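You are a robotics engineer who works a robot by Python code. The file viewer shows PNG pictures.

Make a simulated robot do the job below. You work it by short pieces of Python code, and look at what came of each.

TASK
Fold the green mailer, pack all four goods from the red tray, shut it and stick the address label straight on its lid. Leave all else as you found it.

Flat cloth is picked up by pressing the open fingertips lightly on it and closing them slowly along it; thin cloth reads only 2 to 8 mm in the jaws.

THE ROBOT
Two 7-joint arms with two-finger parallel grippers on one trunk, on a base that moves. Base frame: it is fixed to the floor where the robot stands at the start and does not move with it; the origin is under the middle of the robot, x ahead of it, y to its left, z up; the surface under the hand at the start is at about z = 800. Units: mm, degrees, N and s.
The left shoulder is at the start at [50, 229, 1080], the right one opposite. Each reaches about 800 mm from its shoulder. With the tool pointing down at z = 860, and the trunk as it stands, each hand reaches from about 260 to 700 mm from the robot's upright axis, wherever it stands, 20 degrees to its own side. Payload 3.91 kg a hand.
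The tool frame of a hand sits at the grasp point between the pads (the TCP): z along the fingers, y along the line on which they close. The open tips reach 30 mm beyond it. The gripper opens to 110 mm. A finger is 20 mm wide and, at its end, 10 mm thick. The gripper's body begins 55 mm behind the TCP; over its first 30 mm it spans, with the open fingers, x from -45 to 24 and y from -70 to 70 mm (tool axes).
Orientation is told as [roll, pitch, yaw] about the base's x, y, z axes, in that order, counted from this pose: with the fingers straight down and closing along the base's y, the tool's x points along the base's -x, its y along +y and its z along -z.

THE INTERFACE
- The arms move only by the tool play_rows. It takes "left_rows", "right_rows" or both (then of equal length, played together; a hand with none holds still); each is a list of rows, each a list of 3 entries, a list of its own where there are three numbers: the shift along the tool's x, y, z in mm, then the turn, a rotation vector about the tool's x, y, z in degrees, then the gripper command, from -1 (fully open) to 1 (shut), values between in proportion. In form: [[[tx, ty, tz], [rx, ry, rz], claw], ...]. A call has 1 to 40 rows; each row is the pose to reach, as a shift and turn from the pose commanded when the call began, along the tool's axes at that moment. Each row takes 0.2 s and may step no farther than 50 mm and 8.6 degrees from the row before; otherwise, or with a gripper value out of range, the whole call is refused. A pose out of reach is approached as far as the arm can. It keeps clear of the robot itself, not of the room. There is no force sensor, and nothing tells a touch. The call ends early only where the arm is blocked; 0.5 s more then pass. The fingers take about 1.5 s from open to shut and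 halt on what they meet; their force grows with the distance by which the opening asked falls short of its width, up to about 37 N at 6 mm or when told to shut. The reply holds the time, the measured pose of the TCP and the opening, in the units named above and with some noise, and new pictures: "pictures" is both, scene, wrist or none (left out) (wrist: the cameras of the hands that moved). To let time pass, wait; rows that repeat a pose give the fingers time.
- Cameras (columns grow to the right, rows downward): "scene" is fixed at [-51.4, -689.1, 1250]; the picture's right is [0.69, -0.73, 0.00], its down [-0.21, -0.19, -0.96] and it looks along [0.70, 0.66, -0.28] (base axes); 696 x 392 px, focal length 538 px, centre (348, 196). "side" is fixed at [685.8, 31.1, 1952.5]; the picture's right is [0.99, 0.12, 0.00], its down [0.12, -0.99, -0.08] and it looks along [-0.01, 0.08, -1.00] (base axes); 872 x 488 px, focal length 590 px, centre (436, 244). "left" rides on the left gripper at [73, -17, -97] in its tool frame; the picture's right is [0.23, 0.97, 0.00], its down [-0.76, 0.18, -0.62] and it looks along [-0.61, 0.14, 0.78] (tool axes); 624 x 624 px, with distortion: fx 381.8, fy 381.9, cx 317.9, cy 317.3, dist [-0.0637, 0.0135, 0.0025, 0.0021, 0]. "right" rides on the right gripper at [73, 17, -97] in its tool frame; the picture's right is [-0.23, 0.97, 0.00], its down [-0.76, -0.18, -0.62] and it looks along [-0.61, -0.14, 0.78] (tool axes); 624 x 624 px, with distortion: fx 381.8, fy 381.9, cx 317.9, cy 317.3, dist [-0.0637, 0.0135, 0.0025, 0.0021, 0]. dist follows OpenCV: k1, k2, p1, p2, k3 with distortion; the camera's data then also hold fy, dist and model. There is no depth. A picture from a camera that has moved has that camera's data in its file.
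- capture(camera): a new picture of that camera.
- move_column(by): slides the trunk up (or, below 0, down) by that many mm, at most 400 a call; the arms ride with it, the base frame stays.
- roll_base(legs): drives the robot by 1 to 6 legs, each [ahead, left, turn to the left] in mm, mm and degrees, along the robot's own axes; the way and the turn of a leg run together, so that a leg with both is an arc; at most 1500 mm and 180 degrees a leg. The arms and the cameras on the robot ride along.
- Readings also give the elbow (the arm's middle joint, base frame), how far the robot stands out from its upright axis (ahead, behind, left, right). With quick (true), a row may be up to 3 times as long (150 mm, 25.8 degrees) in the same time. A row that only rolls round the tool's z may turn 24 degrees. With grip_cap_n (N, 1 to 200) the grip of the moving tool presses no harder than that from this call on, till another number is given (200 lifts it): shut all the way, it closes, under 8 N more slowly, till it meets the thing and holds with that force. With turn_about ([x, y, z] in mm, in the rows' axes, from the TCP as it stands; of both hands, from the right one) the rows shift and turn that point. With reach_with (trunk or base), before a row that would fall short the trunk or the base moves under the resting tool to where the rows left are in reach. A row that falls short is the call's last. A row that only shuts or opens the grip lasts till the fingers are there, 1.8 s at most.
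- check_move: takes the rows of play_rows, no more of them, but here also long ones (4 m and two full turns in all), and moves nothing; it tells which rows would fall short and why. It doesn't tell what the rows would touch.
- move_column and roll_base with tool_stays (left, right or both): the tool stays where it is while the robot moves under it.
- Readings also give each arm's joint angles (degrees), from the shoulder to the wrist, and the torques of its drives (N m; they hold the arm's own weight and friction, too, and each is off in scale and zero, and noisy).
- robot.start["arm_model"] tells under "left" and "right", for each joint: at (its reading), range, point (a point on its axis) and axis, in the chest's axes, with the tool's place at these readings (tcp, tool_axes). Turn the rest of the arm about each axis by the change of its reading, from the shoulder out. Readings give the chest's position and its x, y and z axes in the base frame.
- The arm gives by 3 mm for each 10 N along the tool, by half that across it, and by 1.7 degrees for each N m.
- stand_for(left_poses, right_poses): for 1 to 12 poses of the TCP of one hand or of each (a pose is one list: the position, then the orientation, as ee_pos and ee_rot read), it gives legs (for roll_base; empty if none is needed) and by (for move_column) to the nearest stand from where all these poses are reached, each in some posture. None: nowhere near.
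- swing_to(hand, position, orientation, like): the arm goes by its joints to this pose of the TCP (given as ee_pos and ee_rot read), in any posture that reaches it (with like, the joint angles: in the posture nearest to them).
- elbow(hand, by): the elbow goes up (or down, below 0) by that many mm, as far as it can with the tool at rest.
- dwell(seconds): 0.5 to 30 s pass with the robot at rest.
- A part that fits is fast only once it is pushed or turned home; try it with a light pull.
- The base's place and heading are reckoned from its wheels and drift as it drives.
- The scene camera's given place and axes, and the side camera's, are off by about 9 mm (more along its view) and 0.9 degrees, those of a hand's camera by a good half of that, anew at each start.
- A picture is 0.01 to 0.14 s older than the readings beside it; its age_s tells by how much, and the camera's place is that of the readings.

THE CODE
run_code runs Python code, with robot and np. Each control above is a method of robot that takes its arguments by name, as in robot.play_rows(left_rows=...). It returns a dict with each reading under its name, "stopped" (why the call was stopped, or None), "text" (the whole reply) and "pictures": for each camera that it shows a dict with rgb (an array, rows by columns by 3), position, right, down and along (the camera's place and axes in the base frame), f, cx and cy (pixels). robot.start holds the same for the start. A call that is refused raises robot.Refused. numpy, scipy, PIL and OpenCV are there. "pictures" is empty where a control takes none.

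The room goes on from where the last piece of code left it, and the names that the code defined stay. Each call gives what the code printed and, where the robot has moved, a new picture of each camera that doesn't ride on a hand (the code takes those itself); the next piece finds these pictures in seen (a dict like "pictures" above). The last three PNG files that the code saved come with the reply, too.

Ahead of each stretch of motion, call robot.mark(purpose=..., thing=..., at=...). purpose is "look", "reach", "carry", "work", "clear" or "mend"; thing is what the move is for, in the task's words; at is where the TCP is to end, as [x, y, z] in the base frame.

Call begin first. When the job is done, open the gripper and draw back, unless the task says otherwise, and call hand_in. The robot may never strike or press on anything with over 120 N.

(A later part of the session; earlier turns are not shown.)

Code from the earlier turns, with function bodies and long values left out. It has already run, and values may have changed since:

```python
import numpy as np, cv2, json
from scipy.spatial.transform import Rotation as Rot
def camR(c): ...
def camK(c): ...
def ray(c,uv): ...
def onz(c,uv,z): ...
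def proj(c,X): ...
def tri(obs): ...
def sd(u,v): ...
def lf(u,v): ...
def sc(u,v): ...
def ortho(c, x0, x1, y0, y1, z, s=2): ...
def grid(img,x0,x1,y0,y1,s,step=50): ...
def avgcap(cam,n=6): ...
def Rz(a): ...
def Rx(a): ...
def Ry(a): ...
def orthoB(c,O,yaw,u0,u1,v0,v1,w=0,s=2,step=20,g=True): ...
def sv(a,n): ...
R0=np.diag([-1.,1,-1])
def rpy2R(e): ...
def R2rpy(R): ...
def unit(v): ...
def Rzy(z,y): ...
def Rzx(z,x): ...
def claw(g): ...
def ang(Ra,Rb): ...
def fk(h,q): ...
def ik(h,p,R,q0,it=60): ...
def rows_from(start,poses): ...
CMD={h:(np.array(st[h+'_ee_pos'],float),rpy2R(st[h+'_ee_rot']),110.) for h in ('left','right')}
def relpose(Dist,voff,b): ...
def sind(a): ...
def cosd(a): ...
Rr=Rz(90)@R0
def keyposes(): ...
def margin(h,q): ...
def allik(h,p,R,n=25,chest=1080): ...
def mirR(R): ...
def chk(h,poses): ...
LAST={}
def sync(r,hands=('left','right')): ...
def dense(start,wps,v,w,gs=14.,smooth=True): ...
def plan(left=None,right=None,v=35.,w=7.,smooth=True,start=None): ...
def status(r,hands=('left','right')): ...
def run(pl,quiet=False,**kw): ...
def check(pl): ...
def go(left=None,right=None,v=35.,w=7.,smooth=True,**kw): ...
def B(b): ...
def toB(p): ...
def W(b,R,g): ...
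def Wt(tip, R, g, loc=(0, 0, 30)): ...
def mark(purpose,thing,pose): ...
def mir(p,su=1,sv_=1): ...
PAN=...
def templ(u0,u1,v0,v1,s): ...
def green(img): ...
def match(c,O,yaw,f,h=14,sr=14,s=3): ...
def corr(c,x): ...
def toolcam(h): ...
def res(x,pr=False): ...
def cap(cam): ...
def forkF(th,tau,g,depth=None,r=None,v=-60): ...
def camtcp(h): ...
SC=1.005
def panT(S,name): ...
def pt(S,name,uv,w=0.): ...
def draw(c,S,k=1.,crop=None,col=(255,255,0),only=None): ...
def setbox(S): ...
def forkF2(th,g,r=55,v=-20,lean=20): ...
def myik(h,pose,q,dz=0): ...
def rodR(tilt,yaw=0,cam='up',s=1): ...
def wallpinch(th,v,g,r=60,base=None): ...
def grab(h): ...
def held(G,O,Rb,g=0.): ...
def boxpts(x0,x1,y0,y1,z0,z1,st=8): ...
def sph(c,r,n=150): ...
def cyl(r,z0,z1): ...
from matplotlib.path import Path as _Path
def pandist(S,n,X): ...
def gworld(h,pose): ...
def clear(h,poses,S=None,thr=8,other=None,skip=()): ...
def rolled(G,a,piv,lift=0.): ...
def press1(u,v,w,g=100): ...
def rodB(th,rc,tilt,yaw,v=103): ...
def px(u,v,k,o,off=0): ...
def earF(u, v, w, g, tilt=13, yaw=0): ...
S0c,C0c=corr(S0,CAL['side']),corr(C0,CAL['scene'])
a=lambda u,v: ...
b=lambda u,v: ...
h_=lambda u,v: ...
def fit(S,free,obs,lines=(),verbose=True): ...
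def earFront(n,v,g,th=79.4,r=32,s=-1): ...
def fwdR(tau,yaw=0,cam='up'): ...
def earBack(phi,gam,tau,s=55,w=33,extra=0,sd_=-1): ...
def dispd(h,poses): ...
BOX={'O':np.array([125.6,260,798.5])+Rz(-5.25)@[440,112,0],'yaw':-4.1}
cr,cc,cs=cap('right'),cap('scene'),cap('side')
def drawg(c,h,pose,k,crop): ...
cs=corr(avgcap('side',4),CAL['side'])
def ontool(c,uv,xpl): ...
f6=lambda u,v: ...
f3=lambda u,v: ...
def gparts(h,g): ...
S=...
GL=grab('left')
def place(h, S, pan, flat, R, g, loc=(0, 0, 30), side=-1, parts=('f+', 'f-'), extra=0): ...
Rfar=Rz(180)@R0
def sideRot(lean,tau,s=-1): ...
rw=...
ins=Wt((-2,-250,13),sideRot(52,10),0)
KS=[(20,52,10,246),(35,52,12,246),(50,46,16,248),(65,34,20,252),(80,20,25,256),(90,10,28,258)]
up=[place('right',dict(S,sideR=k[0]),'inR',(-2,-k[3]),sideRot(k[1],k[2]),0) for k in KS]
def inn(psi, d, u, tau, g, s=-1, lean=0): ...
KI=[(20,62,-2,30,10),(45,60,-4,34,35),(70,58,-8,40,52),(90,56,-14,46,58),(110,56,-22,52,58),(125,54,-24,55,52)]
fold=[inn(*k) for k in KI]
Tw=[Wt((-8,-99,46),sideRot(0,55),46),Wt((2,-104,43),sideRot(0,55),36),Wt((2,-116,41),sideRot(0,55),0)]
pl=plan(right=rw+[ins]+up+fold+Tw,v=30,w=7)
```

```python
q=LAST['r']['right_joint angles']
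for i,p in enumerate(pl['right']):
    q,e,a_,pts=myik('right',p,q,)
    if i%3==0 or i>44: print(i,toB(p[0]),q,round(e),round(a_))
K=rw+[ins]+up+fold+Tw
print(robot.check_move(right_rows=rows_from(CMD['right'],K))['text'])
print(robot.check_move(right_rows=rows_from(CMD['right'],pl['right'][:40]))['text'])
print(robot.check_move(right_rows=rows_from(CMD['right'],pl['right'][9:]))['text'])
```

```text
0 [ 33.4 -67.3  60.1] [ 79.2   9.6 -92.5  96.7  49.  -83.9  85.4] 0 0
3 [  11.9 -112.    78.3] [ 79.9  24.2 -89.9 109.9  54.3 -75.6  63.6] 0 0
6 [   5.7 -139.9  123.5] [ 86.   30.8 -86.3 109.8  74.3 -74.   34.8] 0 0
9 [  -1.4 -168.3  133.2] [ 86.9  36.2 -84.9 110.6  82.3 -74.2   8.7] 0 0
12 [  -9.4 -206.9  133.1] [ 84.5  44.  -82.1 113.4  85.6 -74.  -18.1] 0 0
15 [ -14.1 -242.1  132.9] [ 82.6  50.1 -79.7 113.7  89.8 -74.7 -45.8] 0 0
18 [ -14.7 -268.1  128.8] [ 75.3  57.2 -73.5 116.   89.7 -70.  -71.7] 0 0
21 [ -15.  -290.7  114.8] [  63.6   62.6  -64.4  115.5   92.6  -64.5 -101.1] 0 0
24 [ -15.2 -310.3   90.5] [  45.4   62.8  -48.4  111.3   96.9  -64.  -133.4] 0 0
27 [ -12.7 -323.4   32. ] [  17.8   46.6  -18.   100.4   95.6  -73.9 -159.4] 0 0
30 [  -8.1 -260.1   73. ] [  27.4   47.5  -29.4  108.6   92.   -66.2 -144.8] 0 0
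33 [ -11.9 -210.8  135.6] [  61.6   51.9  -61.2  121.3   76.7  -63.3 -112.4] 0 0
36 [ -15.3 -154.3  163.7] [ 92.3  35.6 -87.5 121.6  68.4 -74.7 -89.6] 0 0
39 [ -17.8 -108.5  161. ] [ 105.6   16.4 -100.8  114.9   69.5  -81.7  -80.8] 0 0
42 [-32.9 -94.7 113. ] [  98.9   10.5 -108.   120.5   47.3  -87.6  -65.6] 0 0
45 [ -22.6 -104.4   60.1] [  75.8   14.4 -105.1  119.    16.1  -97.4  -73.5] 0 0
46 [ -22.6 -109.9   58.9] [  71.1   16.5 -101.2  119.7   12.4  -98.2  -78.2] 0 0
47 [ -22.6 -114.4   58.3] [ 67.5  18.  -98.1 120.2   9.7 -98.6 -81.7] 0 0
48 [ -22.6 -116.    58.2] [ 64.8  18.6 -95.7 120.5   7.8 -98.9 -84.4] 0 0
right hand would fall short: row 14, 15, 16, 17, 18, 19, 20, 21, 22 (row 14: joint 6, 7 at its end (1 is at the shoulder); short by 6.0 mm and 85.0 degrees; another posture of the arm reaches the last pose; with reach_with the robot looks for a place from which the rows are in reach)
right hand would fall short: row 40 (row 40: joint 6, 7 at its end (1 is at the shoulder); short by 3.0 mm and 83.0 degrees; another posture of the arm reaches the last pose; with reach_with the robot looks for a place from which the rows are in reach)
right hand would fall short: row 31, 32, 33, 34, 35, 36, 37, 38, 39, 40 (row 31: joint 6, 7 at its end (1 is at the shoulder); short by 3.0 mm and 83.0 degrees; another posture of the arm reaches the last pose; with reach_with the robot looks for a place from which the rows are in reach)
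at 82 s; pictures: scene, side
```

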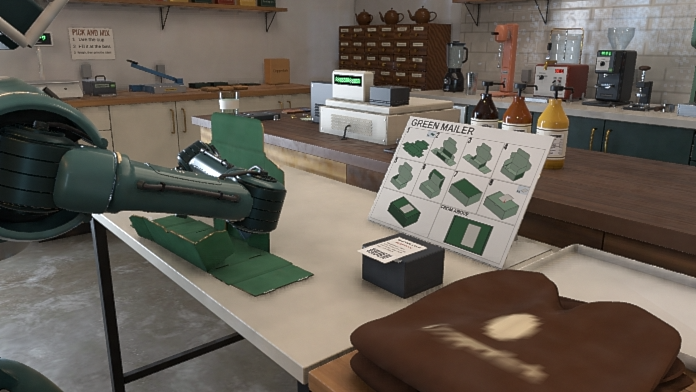

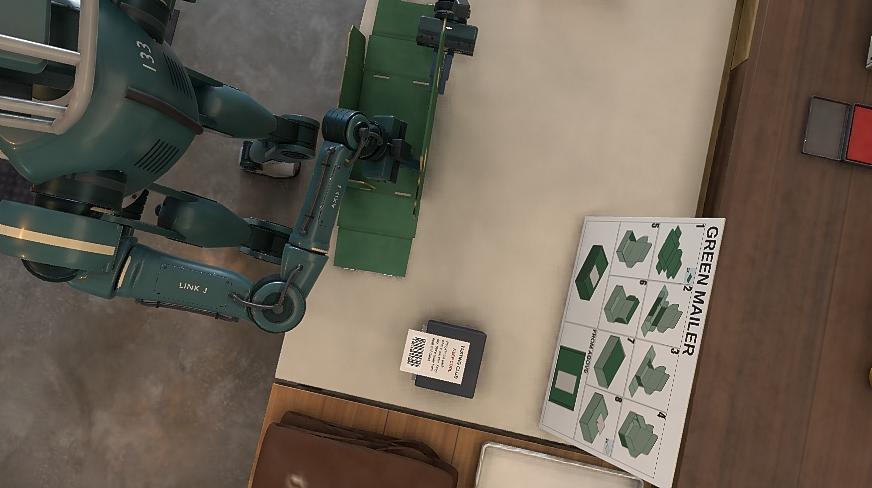

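```python
def rows_from(start,poses):
    p0,Rs=start[0],start[1]; out=[]; prev=np.zeros(3)
    for p,R,g in poses:
        rv=Rot.from_matrix(Rs.T@R).as_rotvec(degrees=True); n=np.linalg.norm(rv)
        if n>90:
            alt=rv*(n-360)/n
            if np.linalg.norm(alt-prev)<np.linalg.norm(rv-prev): rv=alt
        prev=rv; out.append([[float(x) for x in Rs.T@(p-p0)],[float(x) for x in rv],claw(g)])
    return out
def run(pl,quiet=False,**kw):
    N=len(next(iter(pl.values()))); i=0
    while i<N:
        j=min(N,i+40)
        for h in pl:
            rv=np.array([[0,0,0]]+[x[1] for x in rows_from(CMD[h],pl[h][i:j])]); bad=np.where((np.linalg.norm(np.diff(rv,axis=0),axis=1)>8.58)|(np.linalg.norm(rv[1:],axis=1)>172))[0]
            if len(bad): j=i+max(1,bad[0])
        r=robot.play_rows(**{h+'_rows':rows_from(CMD[h],pl[h][i:j]) for h in pl},**kw)
        LAST['r']=r
        extra=[l for l in r['text'].split('\n') if not l.startswith(('left_','right_','time_s','trunk','robot x','stands','chest','left joints','right joints'))]
        if extra: print('TEXT',extra)
        if r['stopped']:
            print('STOPPED',r['stopped']); 
            for h in pl: CMD[h]=(CMD[h][0],CMD[h][1],pl[h][j-1][2])
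            sync(r,list(pl)); status(r); return r
        for h in pl: CMD[h]=pl[h][j-1]
        i=j
    if not quiet: print('t',r['time_s']); status(r,list(pl))
    return r
def sideRot(lean,tau,s=-1,roll=0): return Rx(-s*lean)@Ry(-tau)@Rz(s*roll)@Rfar
print(sideRot(52,10,-1,20)[:,0])
rw=[earBack(140,12,30,s=55,w=40),earBack(105,30,28,s=52,w=62),Wt((10,-140,105),fwdR(20,50,'near'),0),Wt((-10,-245,112),Rx(20)@Ry(-8)@Rz(20)@Rr,0),Wt((-10,-305,60),sideRot(42,10,-1,30),0),Wt((-8,-304,15),sideRot(52,10,-1,20),0)]
ins=Wt((-2,-250,14),sideRot(52,10,-1,20),0)
KS=[(20,52,10,246,20),(35,52,12,246,18),(50,46,16,248,12),(65,34,20,252,6),(80,20,25,256,0),(90,10,28,258,0)]
up=[place('right',dict(S,sideR=k[0]),'inR',(-2,-k[3]),sideRot(k[1],k[2],-1,k[4]),0) for k in KS]
print(check(plan(right=rw+[ins]+up+fold+Tw,v=30,w=7)))
pl=plan(right=rw,v=30,w=7.5); n=len(pl['right'])
lr,O=rolled(GL,-6,188,0); lp=plan(left=[lr],v=4,w=1.5)['left']
pl['left']=[CMD['left']]*(n-len(lp))+lp
Sr=dict(S,x=O[0],y=O[1],z=O[2]+1.6,roll=-6,sideL=10)
print(n,len(lp),clear('right',pl['right'][5:],[S]*(n-5-len(lp))+[Sr]*len(lp),10),'|',clear('left',[lr],None,15),'|',clear('right',[ins],Sr,10),dispd('right',pl['right']))
```

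```text
[ 0.9 -0.3 -0.2]
True
24 6 f+/table 6@18[18-18] | clear | f+/table 5@0[0-0]; f+/inR 10@0[0-0]; f-/inR -1@0[0-0] 35
at 82 s; pictures: scene, side
```

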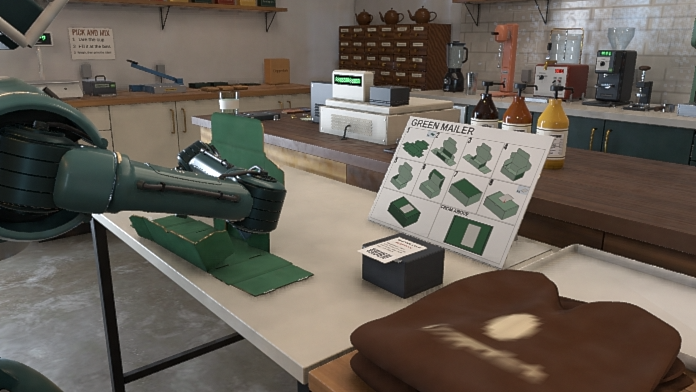

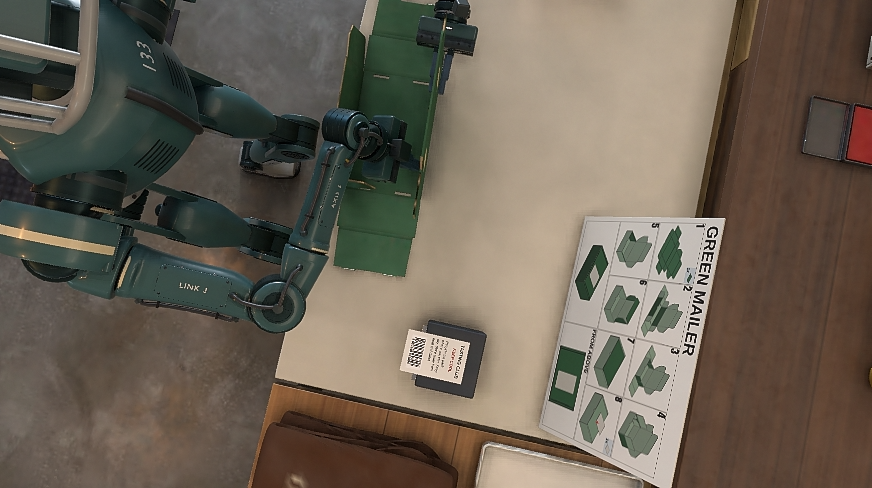

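```python
lr,O=rolled(GL,-7,188,0); lp=plan(left=[lr],v=4,w=1.5)['left']
pl['left']=[CMD['left']]*(n-len(lp))+lp
L_hold=CMD['left']
Sr=dict(S,x=O[0],y=O[1],z=O[2]+1.6,roll=-7,sideL=10)
assert check(pl)
mark('reach','green mailer',rw[-1])
r=run(pl); print(toB(r['right_elbow']))
cr,cc,cs=cap('right'),cap('scene'),cap('side')
sv(np.hstack([draw(cr,Sr),draw(cs,Sr,1.95,(290,0,500,320)),draw(cc,Sr,2.4375,(110,100,340,356))]),'h.png')
```

```text
t 88.8
  right box [ -12.8 -326.6   32. ] err [ 0.4  0.7 -1.2] rot [ 0.1  0.1 -0. ] gap 0.0 q [51, 67, -69, 100, 123, -49, -150] tau [9.39, 4.57, 6.46, 2.92, 0.35, 0.22, 0.14]
  left box [ 72.9 118.1  61.2] err [-0.  -1.   0.8] rot [0.3 0.2 0. ] gap 6.7 q [42, 44, -44, 61, 144, -83, 81] tau [16.32, 5.43, 6.99, 3.37, 1.28, -0.08, -0.15]
[-307.1 -605.   217.1]
at 89 s; pictures: scene, side, h.png
```

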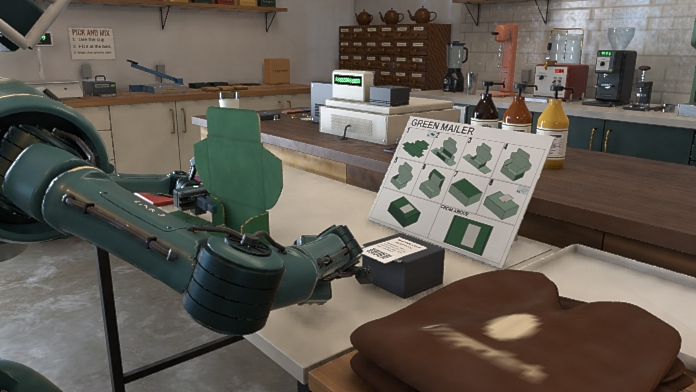

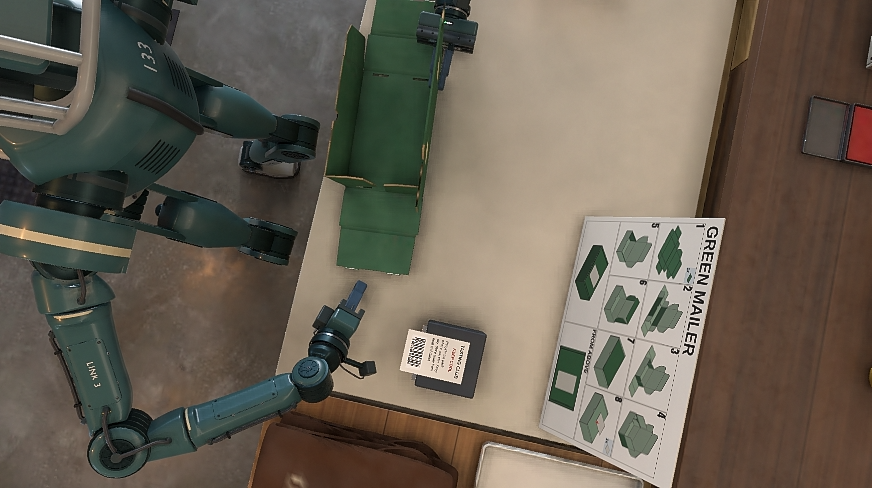

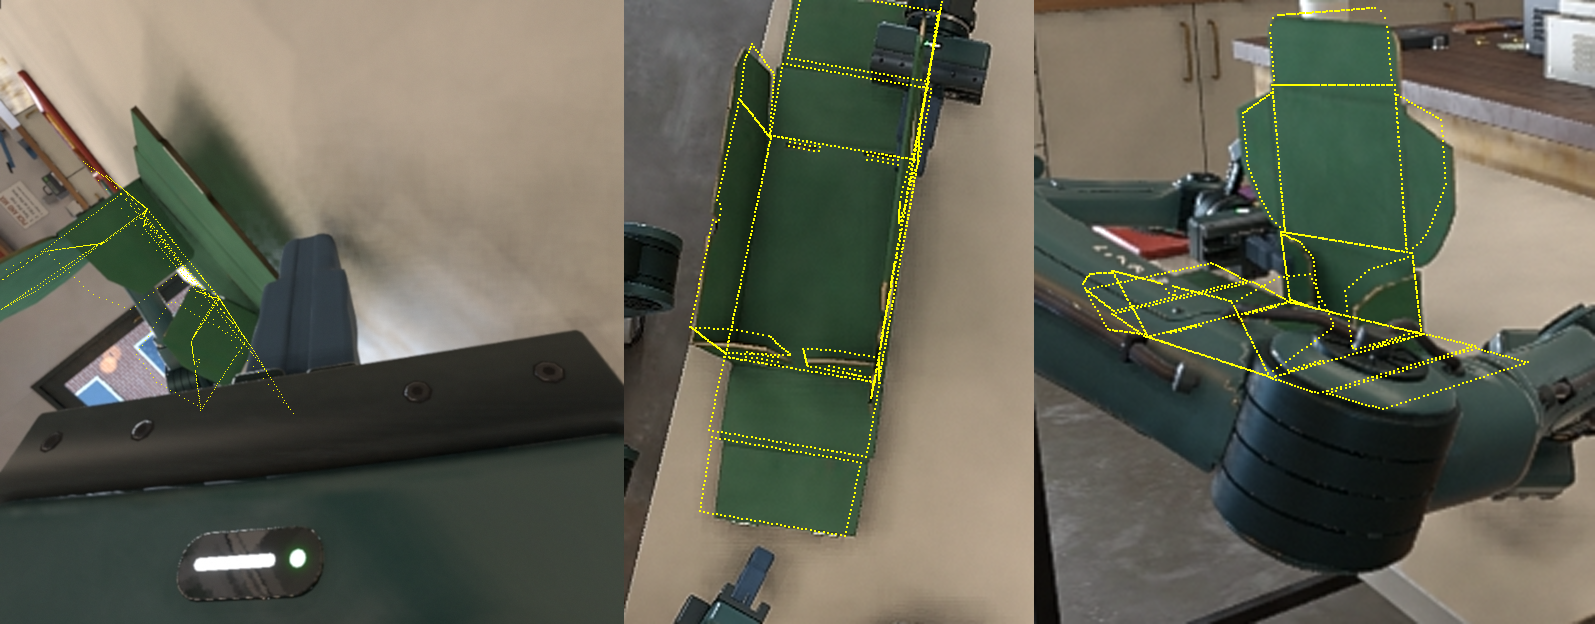

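```python
a=lambda u,v:px(u,v,1.95,(290,0),624); b=lambda u,v:px(u,v,2.4375,(110,100),1034)
ob=[(cs,'inR',(-70,-274),(336.5,265)),(cs,'inR',(70,-274),(409,275)),(cs,'front',(-150,-116.5),(326,175.5)),(cs,'efL',(-132,188),(353,25.5)),(cs,'base',(-40.5,113.3),(381,74.5)),(cr,'inR',(70,-274),(133,108)),(cr,'sideR',(77,-194.5),(134,146)),(cr,'back',(150,-116.5),(92,254)),(cc,'dustR',(270,-174),b(1453,148)),(cc,'dustL',(270,174),b(1238,107)),(cc,'back',(150.5,-116.5),b(1410,268))]
Sx=fit(dict(Sr,roll=-2,z=807),['x','y','z','yaw','pitch','roll','back','front'],ob,[(cr,'inR',(70,-274),(-70,-274),(277,273))])
print([toB(pt(Sx,'inR',f)) for f in ((70,-274),(-70,-274))],toB(pt(Sx,'base',(76,119))),toB(pt(Sx,'base',(-76,119))))
sv(np.hstack([draw(cr,Sx),draw(cs,Sx,1.95,(290,0,500,320))]),'h.png')
```

```text
{'x': 578.1, 'y': 331.9, 'z': 810.7, 'yaw': -1.2, 'pitch': -4.6, 'roll': -2.5, 'back': 92.5, 'front': 74.9} res [-2, 0, -2, 0, 0, -1, -1, 0, 0, 1, 1, -1, -1, 2, -27, -10, -8, 0, -6, 1, 0, 1, 0]
[array([  77. , -271.6,   29.7]), array([ -63.2, -275.6,   18.5])] [ 72.9 123.1  13.1] [-79.3 118.7   0.8]
at 89 s; pictures: h.png
```

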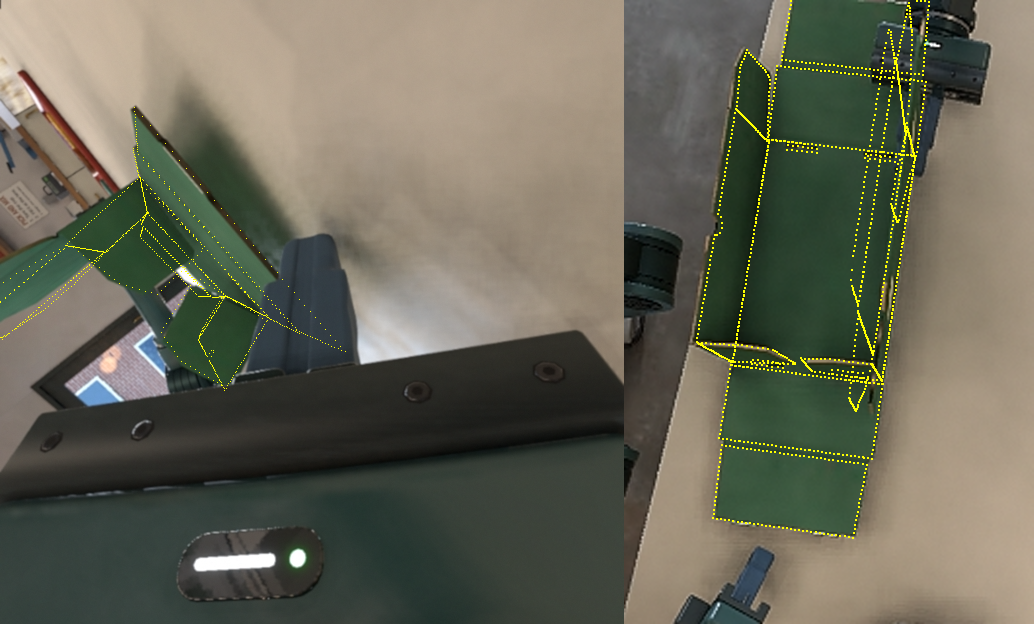

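```python
pL=CMD['left']; lw=[(pL[0]+[0,0,19],pL[1],0.)]
R_=sideRot(52,10,-1,20)
mark('reach','green mailer',Wt((44,-252,14),R_,0))
r=go(left=lw,right=[Wt((36,-296,14),R_,0)],v=14,quiet=True)
r=go(right=[Wt((44,-252,14),R_,0)],v=16,quiet=True)
robot.mark(purpose='work',thing='green mailer',at=L_hold[0].round(1).tolist())
r=go(left=[L_hold],right=[Wt((38,-248,24),R_,0)],v=8,w=2.5)
cr,cc,cs,cl=cap('right'),cap('scene'),cap('side'),cap('left')
S['sideR']=18
sv(np.hstack([draw(cr,S),draw(cs,S,1.95,(290,0,500,320)),draw(cc,S,2.4375,(110,100,340,356))]),'h.png')
```

```text
t 92.7
  left box [ 73.6 115.   54.5] err [0.7 2.8 3. ] rot [-0.4 -0.2  0. ] gap 6.7 q [43, 45, -46, 63, 139, -80, 83] tau [15.64, 2.51, 5.18, 5.02, 0.78, -0.08, -0.01]
  right box [  33.5 -272.5   43.5] err [ 0.7 -1.3  1.3] rot [-0.1  0.1 -0.2] gap 0.0 q [56, 55, -70, 94, 116, -49, -140] tau [10.82, 0.68, 6.05, 4.78, 0.66, 0.39, 0.12]
at 93 s; pictures: scene, side, h.png
```

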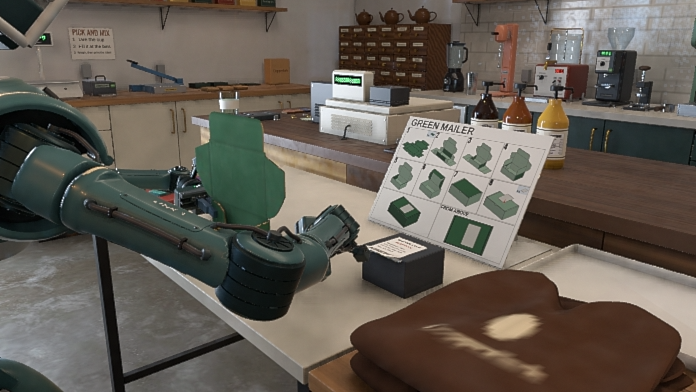

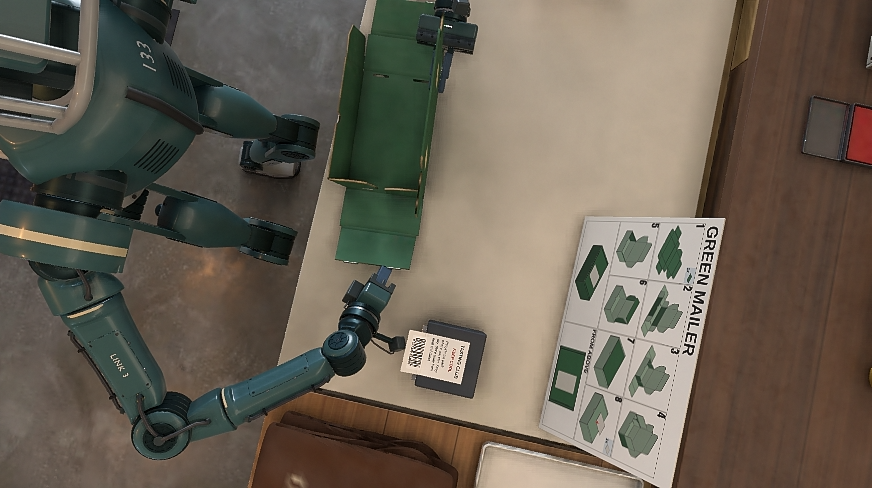

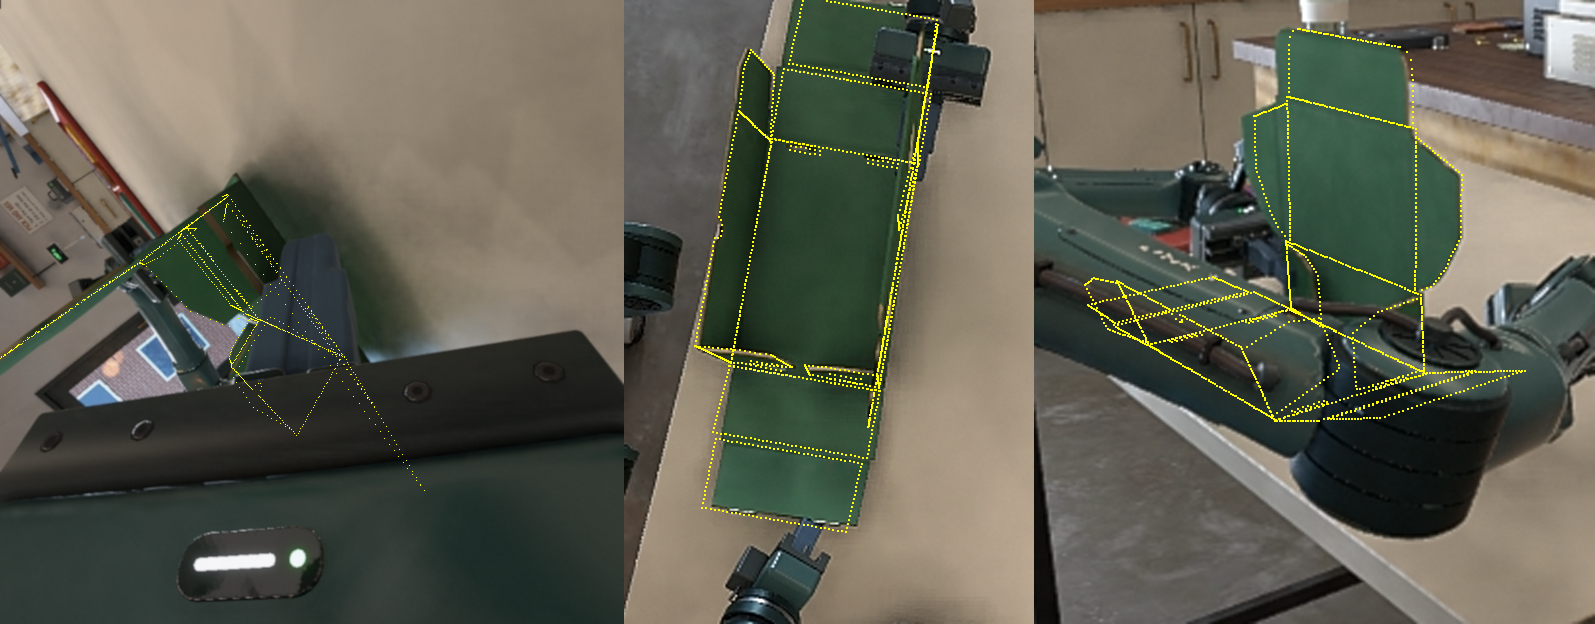

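```python
print('label clearance',dispd('right',[CMD['right']]),dispd('right',[Wt((44,-252,14),R_,0),Wt((36,-296,14),R_,0)]))
ob=[(cs,'inR',(-70,-274),(334.5,259.5)),(cs,'inR',(70,-274),(410,269.5)),(cs,'front',(-150,-116.5),(329,179)),(cs,'efL',(-132,188),(353,25.5)),(cs,'base',(-40.5,113.3),(383,76)),(cc,'dustR',(270,-174),b(1463,173)),(cc,'dustL',(270,174),b(1242,117)),(cr,'sideR',(77,-119.5),(235,174))]
Sx=fit(dict(S,roll=-1),['x','y','z','yaw','pitch','roll','sideR'],ob)
sv(np.vstack([np.hstack([draw(S0c,None,4,(380,310,500,410)),draw(cs,None,4,(380,310,500,410)),draw(cc,None,4,(340,215,460,315))]),np.hstack([draw(cl,Sx,400/624),draw(cr,Sx,400/624),draw(cs,Sx,2,(290,100,610,300))])]),'h.png')
```

```text
label clearance 2 2
{'x': 582.0, 'y': 335.9, 'z': 787.6, 'yaw': -1.1, 'pitch': -2.3, 'roll': 2.4, 'sideR': 20.1} res [2, 0, -1, 0, 1, 0, 0, 1, 0, 0, 0, 8, 1, 1, -1, 2]
at 93 s; pictures: h.png
```

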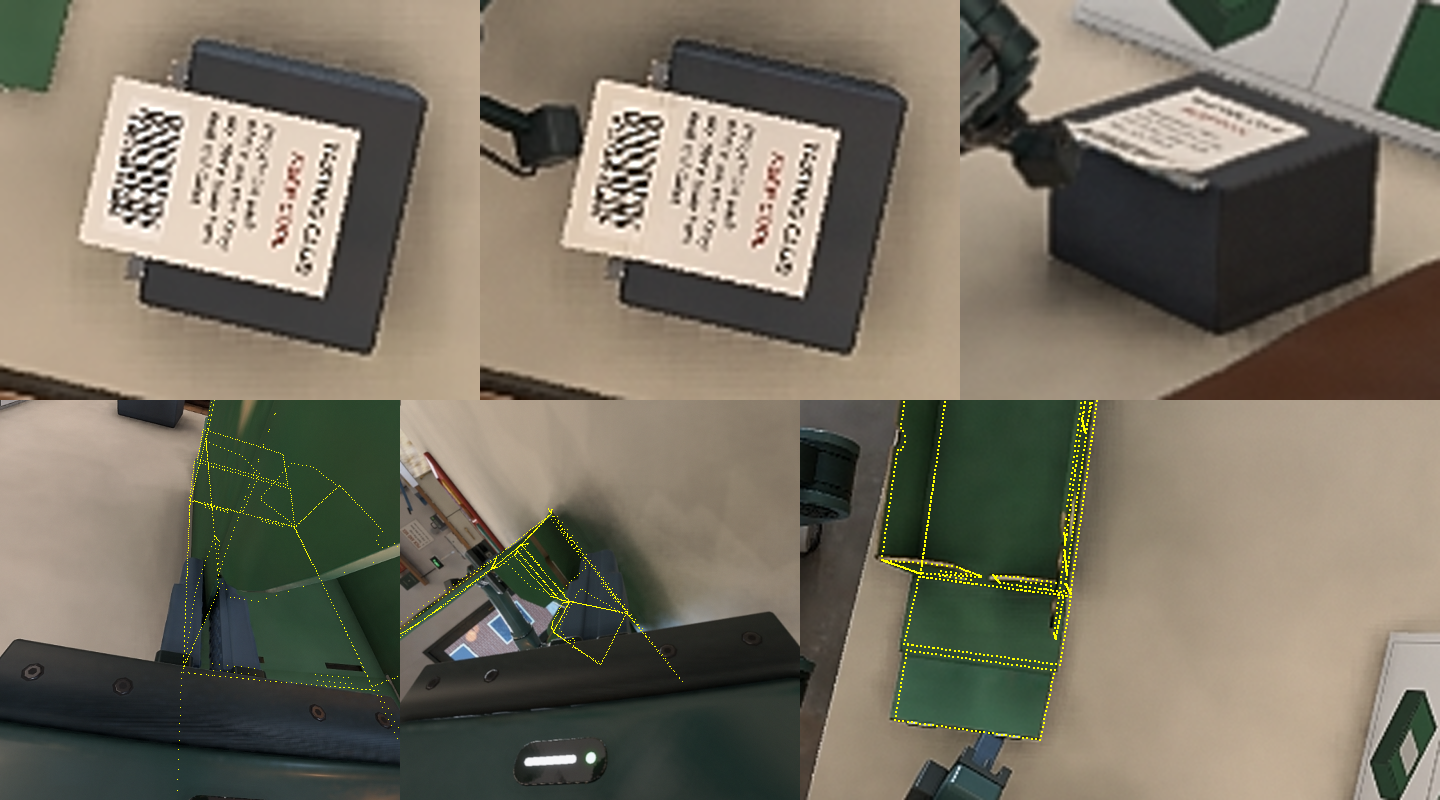

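```python
S.update(x=581.,y=333.,yaw=-1.3); setbox(S)
pR=CMD['right']; tip=toB(pR[0]+pR[1]@[0,0,30]); print(tip)
w0=(pR[0]+Rz(BOX['yaw'])@[-22,-1,1],pR[1],0.)
KS=[(33,52,12,247,18,8),(48,46,16,248,12,2),(62,36,20,250,6,0)]
up=[place('right',dict(S,sideR=k[0]),'inR',(k[5],-k[3]),sideRot(k[1],k[2],-1,k[4]),0) for k in KS]
pl=plan(right=[w0]+up,v=12,w=4); assert check(pl)
print([dispd('right',[p]) for p in pl['right']],[toB(p[0]+p[1]@[0,0,30]) for p in [w0]+up])
mark('work','green mailer',up[-1])
r=run(pl); status(r,['left'])
cr,cc,cs,cl=cap('right'),cap('scene'),cap('side'),cap('left')
S['sideR']=62
sv(np.hstack([draw(cr,S),draw(cs,S,1.95,(290,0,500,320)),draw(cc,S,2.4375,(110,100,440,356))]),'h.png')
```

```text
[  28.5 -251.5   24. ]
[2, 12, 14, 19, 27, 39, 54, 70, 86, 103, 121, 138, 146] [array([   6.5, -252.5,   25. ]), array([   8. , -239.5,   53.1]), array([   2. , -219.7,   85.8]), array([  -0. , -195.5,  110.1])]
t 95.8
  right box [ -10.3 -212.   131.8] err [-0.   0.1 -1.2] rot [-0.1  0.2  0. ] gap 0.0 q [75, 54, -77, 118, 82, -55, -108] tau [11.9, 0.52, 6.94, 2.8, 0.08, 0.64, 0.09]
  left box [ 72.4 107.1  52.5] err [-0.7 -0.6  1. ] rot [-0.3  0.  -0.8] gap 7.5 q [43, 45, -46, 63, 138, -81, 84] tau [15.61, 5.12, 7.01, 3.19, 0.8, 0.44, -0.05]
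at 96 s; pictures: scene, side, h.png
```

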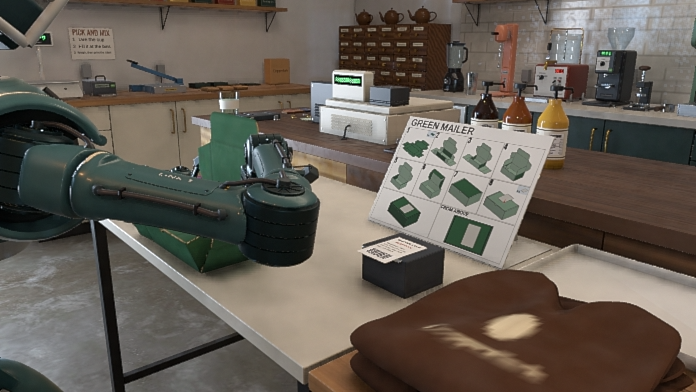

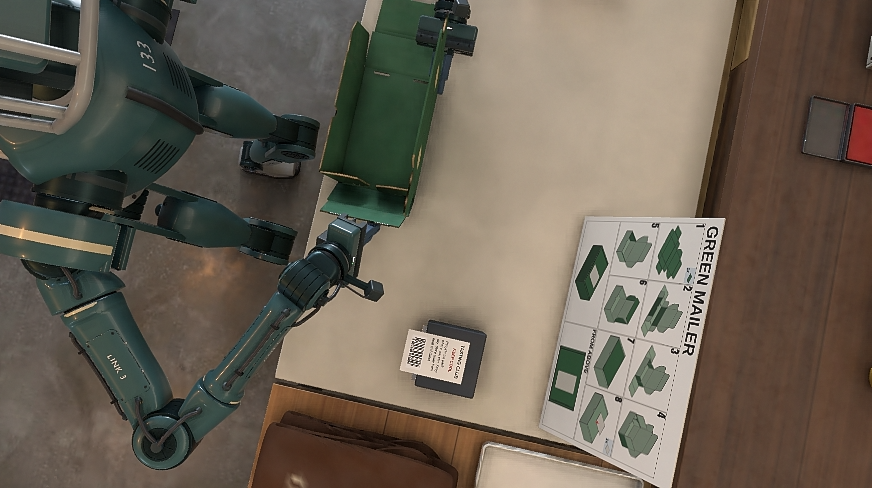

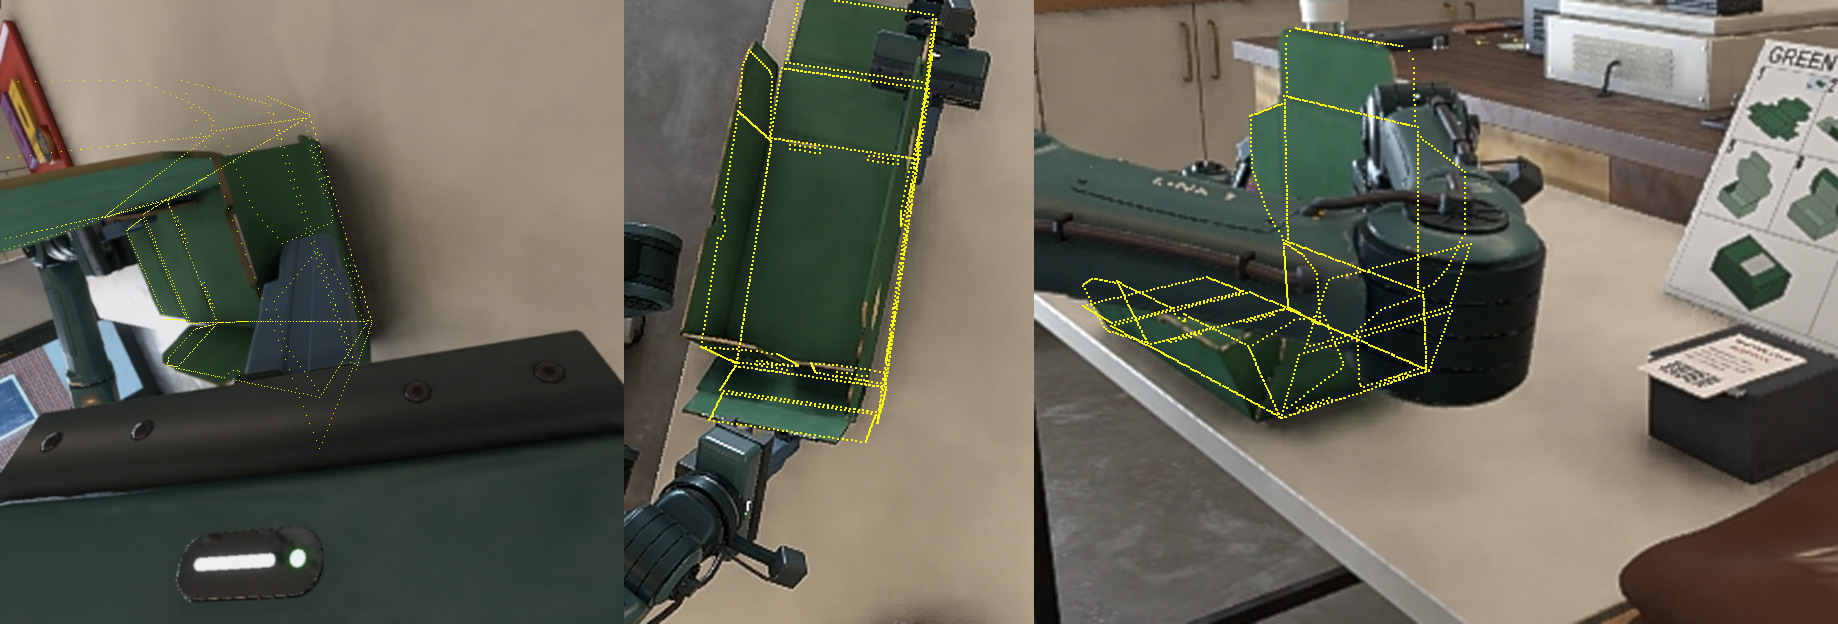

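```python
sv(np.hstack([draw(cs,None,3,(305,0,485,260)),draw(cr,None,2,(100,80,420,470)),draw(cl,None,1.25)]),'h.png')
```

```text
at 96 s; pictures: h.png
```

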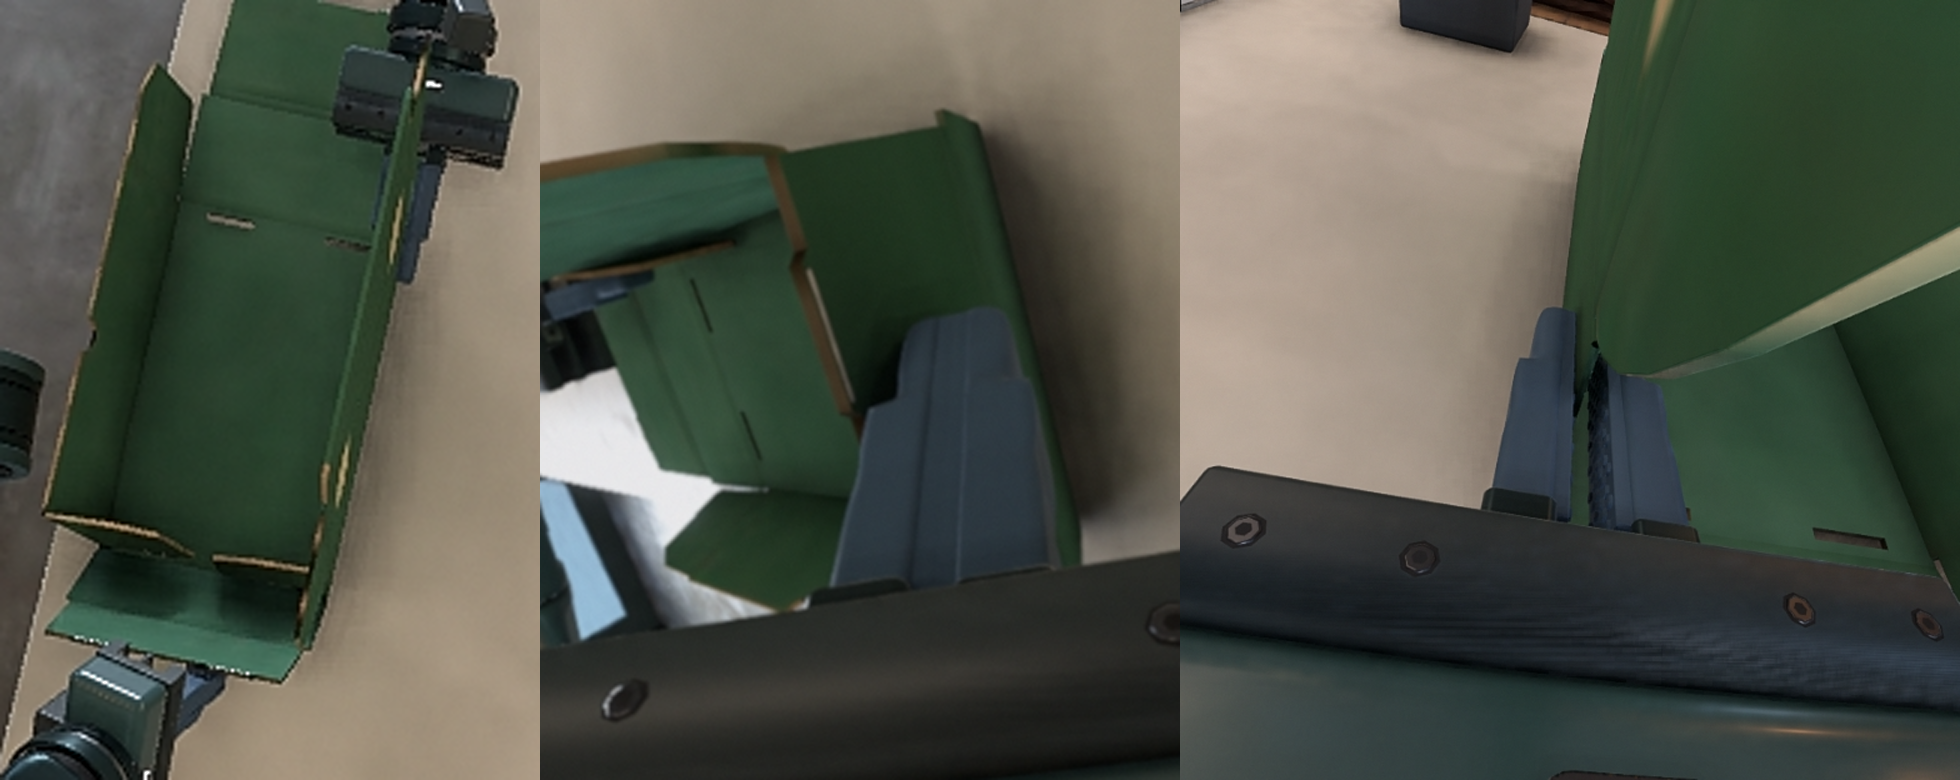

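```python
a=lambda u,v:px(u,v,3,(305,0)); h_=lambda u,v:px(u,v,2,(100,80),540); l_=lambda u,v:px(u,v,1.25,(0,0),1180)
ob=[(cs,'inR',(-70,-274),a(47,633)),(cs,'inR',(70,-274),a(282,682)),(cs,'front',(-150,-116.5),a(47,515)),(cs,'efL',(-132,188),a(157,64)),(cs,'base',(-40.5,113.3),a(230,220)),(cs,'base',(40.5,113.3),a(348,243)),(cs,'sideL',(-77,194.5),a(204,94)),(cs,'sideR',(-77,-194.5),a(67,599)),(cs,'ebR',(132,-188),a(214,559)),
(cr,'inR',(70,-274),h_(771,152)),(cr,'sideR',(77,-194.5),h_(940,111)),(cr,'base',(40.5,113.3),h_(702,306)),(cr,'base',(-40.5,113.3),h_(751,435)),(cr,'inL',(-70,274),h_(661,468)),
(cl,'base',(-25,115.7),l_(1816,538),1),(cl,'base',(-56,115.7),l_(1888,549),1),(cl,'back',(150.5,116.5),l_(1595,347))]
Sx=fit(dict(S,yaw=-7,stripR=10,inR=10),['x','y','z','yaw','pitch','roll','sideR','stripR','front','back','ebR','sideL'],ob)
print(Sx['inR'])
```

```text
{'x': 570.2, 'y': 333.7, 'z': 802.5, 'yaw': -5.5, 'pitch': -0.1, 'roll': -0.8, 'sideR': 54.2, 'stripR': 2.3, 'front': 73.3, 'back': 88.3, 'ebR': 86.7, 'sideL': 1.5} res [-1, 0, -1, 0, 0, -1, 0, 0, 0, 1, 0, 2, 0, 1, -1, -1, -1, 0, 0, 0, 0, -1, 2, -2, 2, 0, 0, 0, 1, 1, 0, 1, 0, -1]
10
at 96 s; pictures: none, as the robot has not moved
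```

```python
S=dict(Sx,pitch=0,roll=0,z=800.5,sideL=0,ebR=89); setbox(S)
print(toB(CMD['right'][0]+CMD['right'][1]@[0,0,30]))
KS=[(68,26,24,254,3,8,12),(80,16,28,257,0,-6,14),(89,8,32,259,0,-14,16)]
up=[place('right',dict(S,sideR=k[0],stripR=k[6]/3,inR=k[6]*2/3),'inR',(k[5],-k[3]),sideRot(k[1],k[2],-1,k[4]),0) for k in KS]
KI=[(38,60,-17,36,28),(60,59,-18,42,48),(85,57,-20,48,58),(105,56,-22,53,58),(122,55,-23,55,54)]
fold=[inn(*k) for k in KI]
pl=plan(right=up+fold,v=12,w=4); assert check(pl)
print([toB(p[0]+p[1]@[0,0,30]) for p in up+fold],len(pl['right']))
print(clear('right',fold,[dict(S,sideR=90,stripR=k[0]/2,inR=k[0]/2) for k in KI],8,other=CMD['left']))
mark('work','green mailer',fold[-1])
r=run(pl); status(r,['left'])
cr,cc,cs,cl=cap('right'),cap('scene'),cap('side'),cap('left')
S.update(sideR=90,stripR=55,inR=67)
sv(np.hstack([draw(cr,S),draw(cs,S,1.95,(290,0,500,320)),draw(cc,S,2.4375,(110,100,340,356))]),'h.png')
```

```text
[  25.2 -194.6  110.1]
[array([   8. , -171.9,  128.4]), array([  -6. , -142.2,  139.7]), array([ -14.1, -118. ,  143.4]), array([ -17. , -105.6,  129.8]), array([-18. , -99.2, 114.9]), array([-20. , -94.5,  91.1]), array([-22. , -93.7,  72.5]), array([-23. , -96.1,  57.1])] 20
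f-/inR -1@4[0-4]; f+/sideR 1@3[2-4]; f+/stripR 1@3[2-4]; f+/inR 7@3[2-4]; f+/efR 5@4[3-4]
TEXT ['stopped in row 20 (right hand): the arm was blocked; the commanded pose is now the measured one']
STOPPED stopped in row 20 (right hand): the arm was blocked; the commanded pose is now the measured one
  left box [ 76.4 113.6  52. ] err [0.6 0.5 0.5] rot [-0.6  0.7 -0.7] gap 7.4 q [44, 44, -46, 62, 139, -82, 84] tau [14.32, 4.17, 6.11, 2.65, 0.44, 0.19, -0.21]
  right box [-44.3 -90.4 111.4] err [0. 0. 0.] rot [0. 0. 0.] gap 54.3 q [89, 6, -109, 125, 26, -106, -56] tau [8.09, -1.39, 2.78, 1.6, 0.78, 0.46, -0.11]
  left box [ 76.4 113.6  52. ] err [0.6 0.5 0.5] rot [-0.6  0.7 -0.7] gap 7.4 q [44, 44, -46, 62, 139, -82, 84] tau [14.32, 4.17, 6.11, 2.65, 0.44, 0.19, -0.21]
at 101 s; pictures: scene, side, h.png
```

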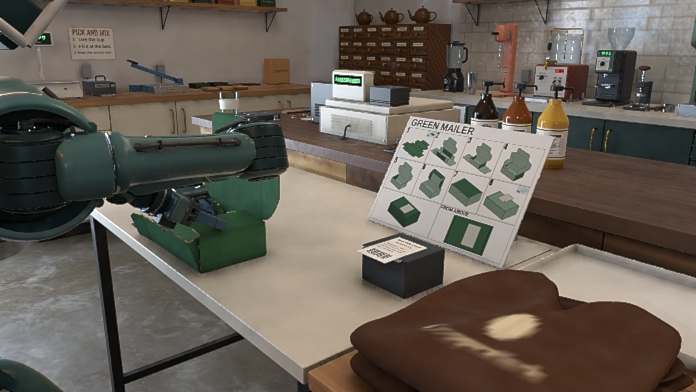

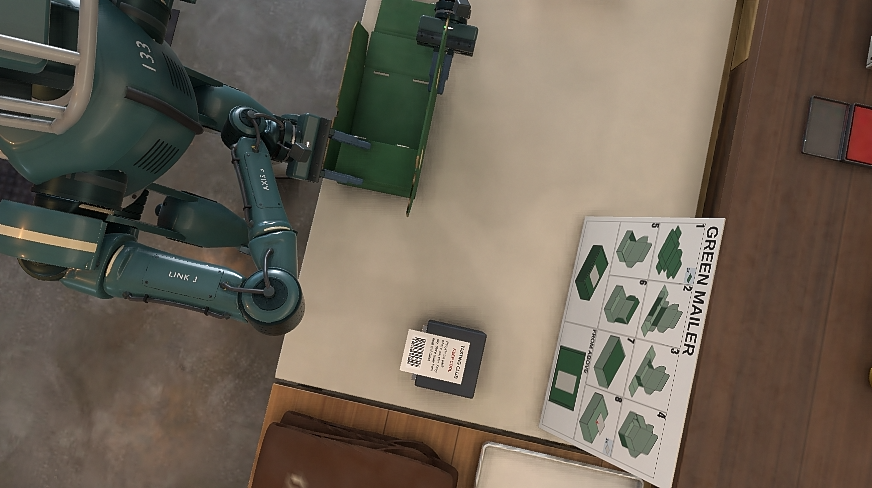

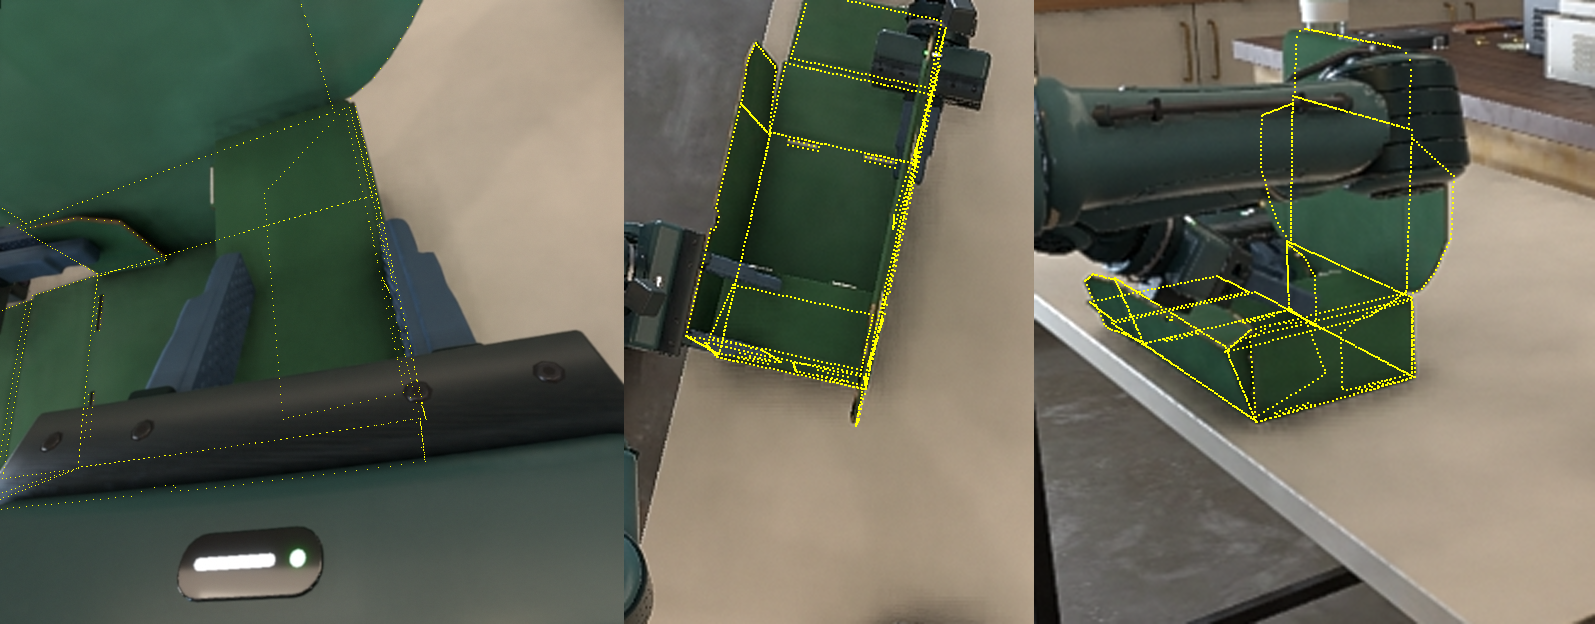

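```python
sv(np.hstack([draw(cr,None,1.6,(0,60,560,420)),draw(cs,None,3.6,(310,70,460,230))]),'h.png')
pR=CMD['right']; Rb=Rz(BOX['yaw']).T@pR[1]; print(Rb,[toB(pR[0]+pR[1]@[10*i,j*27.1,30]) for i in (1,-1) for j in (1,-1)])
```

```text
[[ 0.5 -0.   0.9]
 [-0.1 -1.   0. ]
 [ 0.9 -0.1 -0.5]] [array([ -13.7, -117.2,  102.4]), array([-13.1, -63.2, 107.1]), array([ -23.9, -115.5,   85.2]), array([-23.3, -61.6,  90. ])]
at 101 s; pictures: h.png
```

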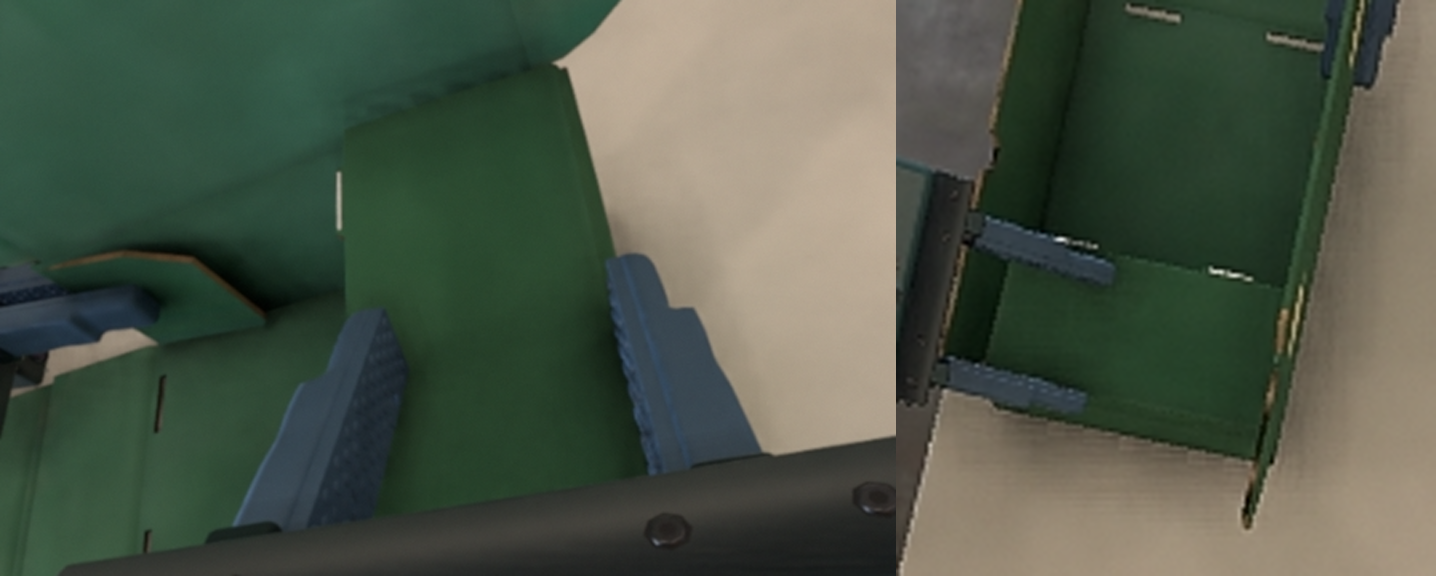

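```python
w0=Wt((-20,-99,98),sideRot(0,54),72)
fold=[inn(100,56,-22,55,72),inn(122,55,-23,55,64)]
mark('mend','green mailer',fold[-1])
r=go(right=[w0,w0],v=8,w=3)
r=go(right=fold,v=10,w=3); status(r,['left'])
cr,cc,cs,cl=cap('right'),cap('scene'),cap('side'),cap('left')
S.update(sideR=88,stripR=35,inR=90)
sv(np.hstack([draw(cr,S),draw(cs,S,3.12,(305,50,465,250)),draw(cc,S,3.9,(120,150,290,310))]),'h.png')
```

```text
t 101.6
  right box [-44.3 -99.5 114.2] err [-0.1 -0.5 -1.4] rot [-0.6  0.7  0.2] gap 72.1 q [90, 8, -106, 125, 35, -104, -62] tau [9.21, -0.58, 3.8, 1.52, 0.33, 0.13, -0.15]
TEXT ['stopped in row 6 (right hand): the arm was blocked; the commanded pose is now the measured one']
STOPPED stopped in row 6 (right hand): the arm was blocked; the commanded pose is now the measured one
  left box [ 76.8 113.4  51. ] err [ 0.9  0.3 -0.5] rot [-1.2  1.3 -0.7] gap 7.5 q [44, 44, -46, 61, 139, -82, 84] tau [14.21, 4.37, 5.96, 2.42, 0.27, 0.19, -0.25]
  right box [-45.3 -97.1 105.6] err [0. 0. 0.] rot [0. 0. 0.] gap 65.8 q [88, 7, -110, 126, 24, -105, -55] tau [8.43, -1.07, 2.9, 1.57, 0.67, 0.13, -0.17]
  left box [ 76.8 113.4  51. ] err [ 0.9  0.3 -0.5] rot [-1.2  1.3 -0.7] gap 7.5 q [44, 44, -46, 61, 139, -82, 84] tau [14.21, 4.37, 5.96, 2.42, 0.27, 0.19, -0.25]
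at 104 s; pictures: scene, side, h.png
```

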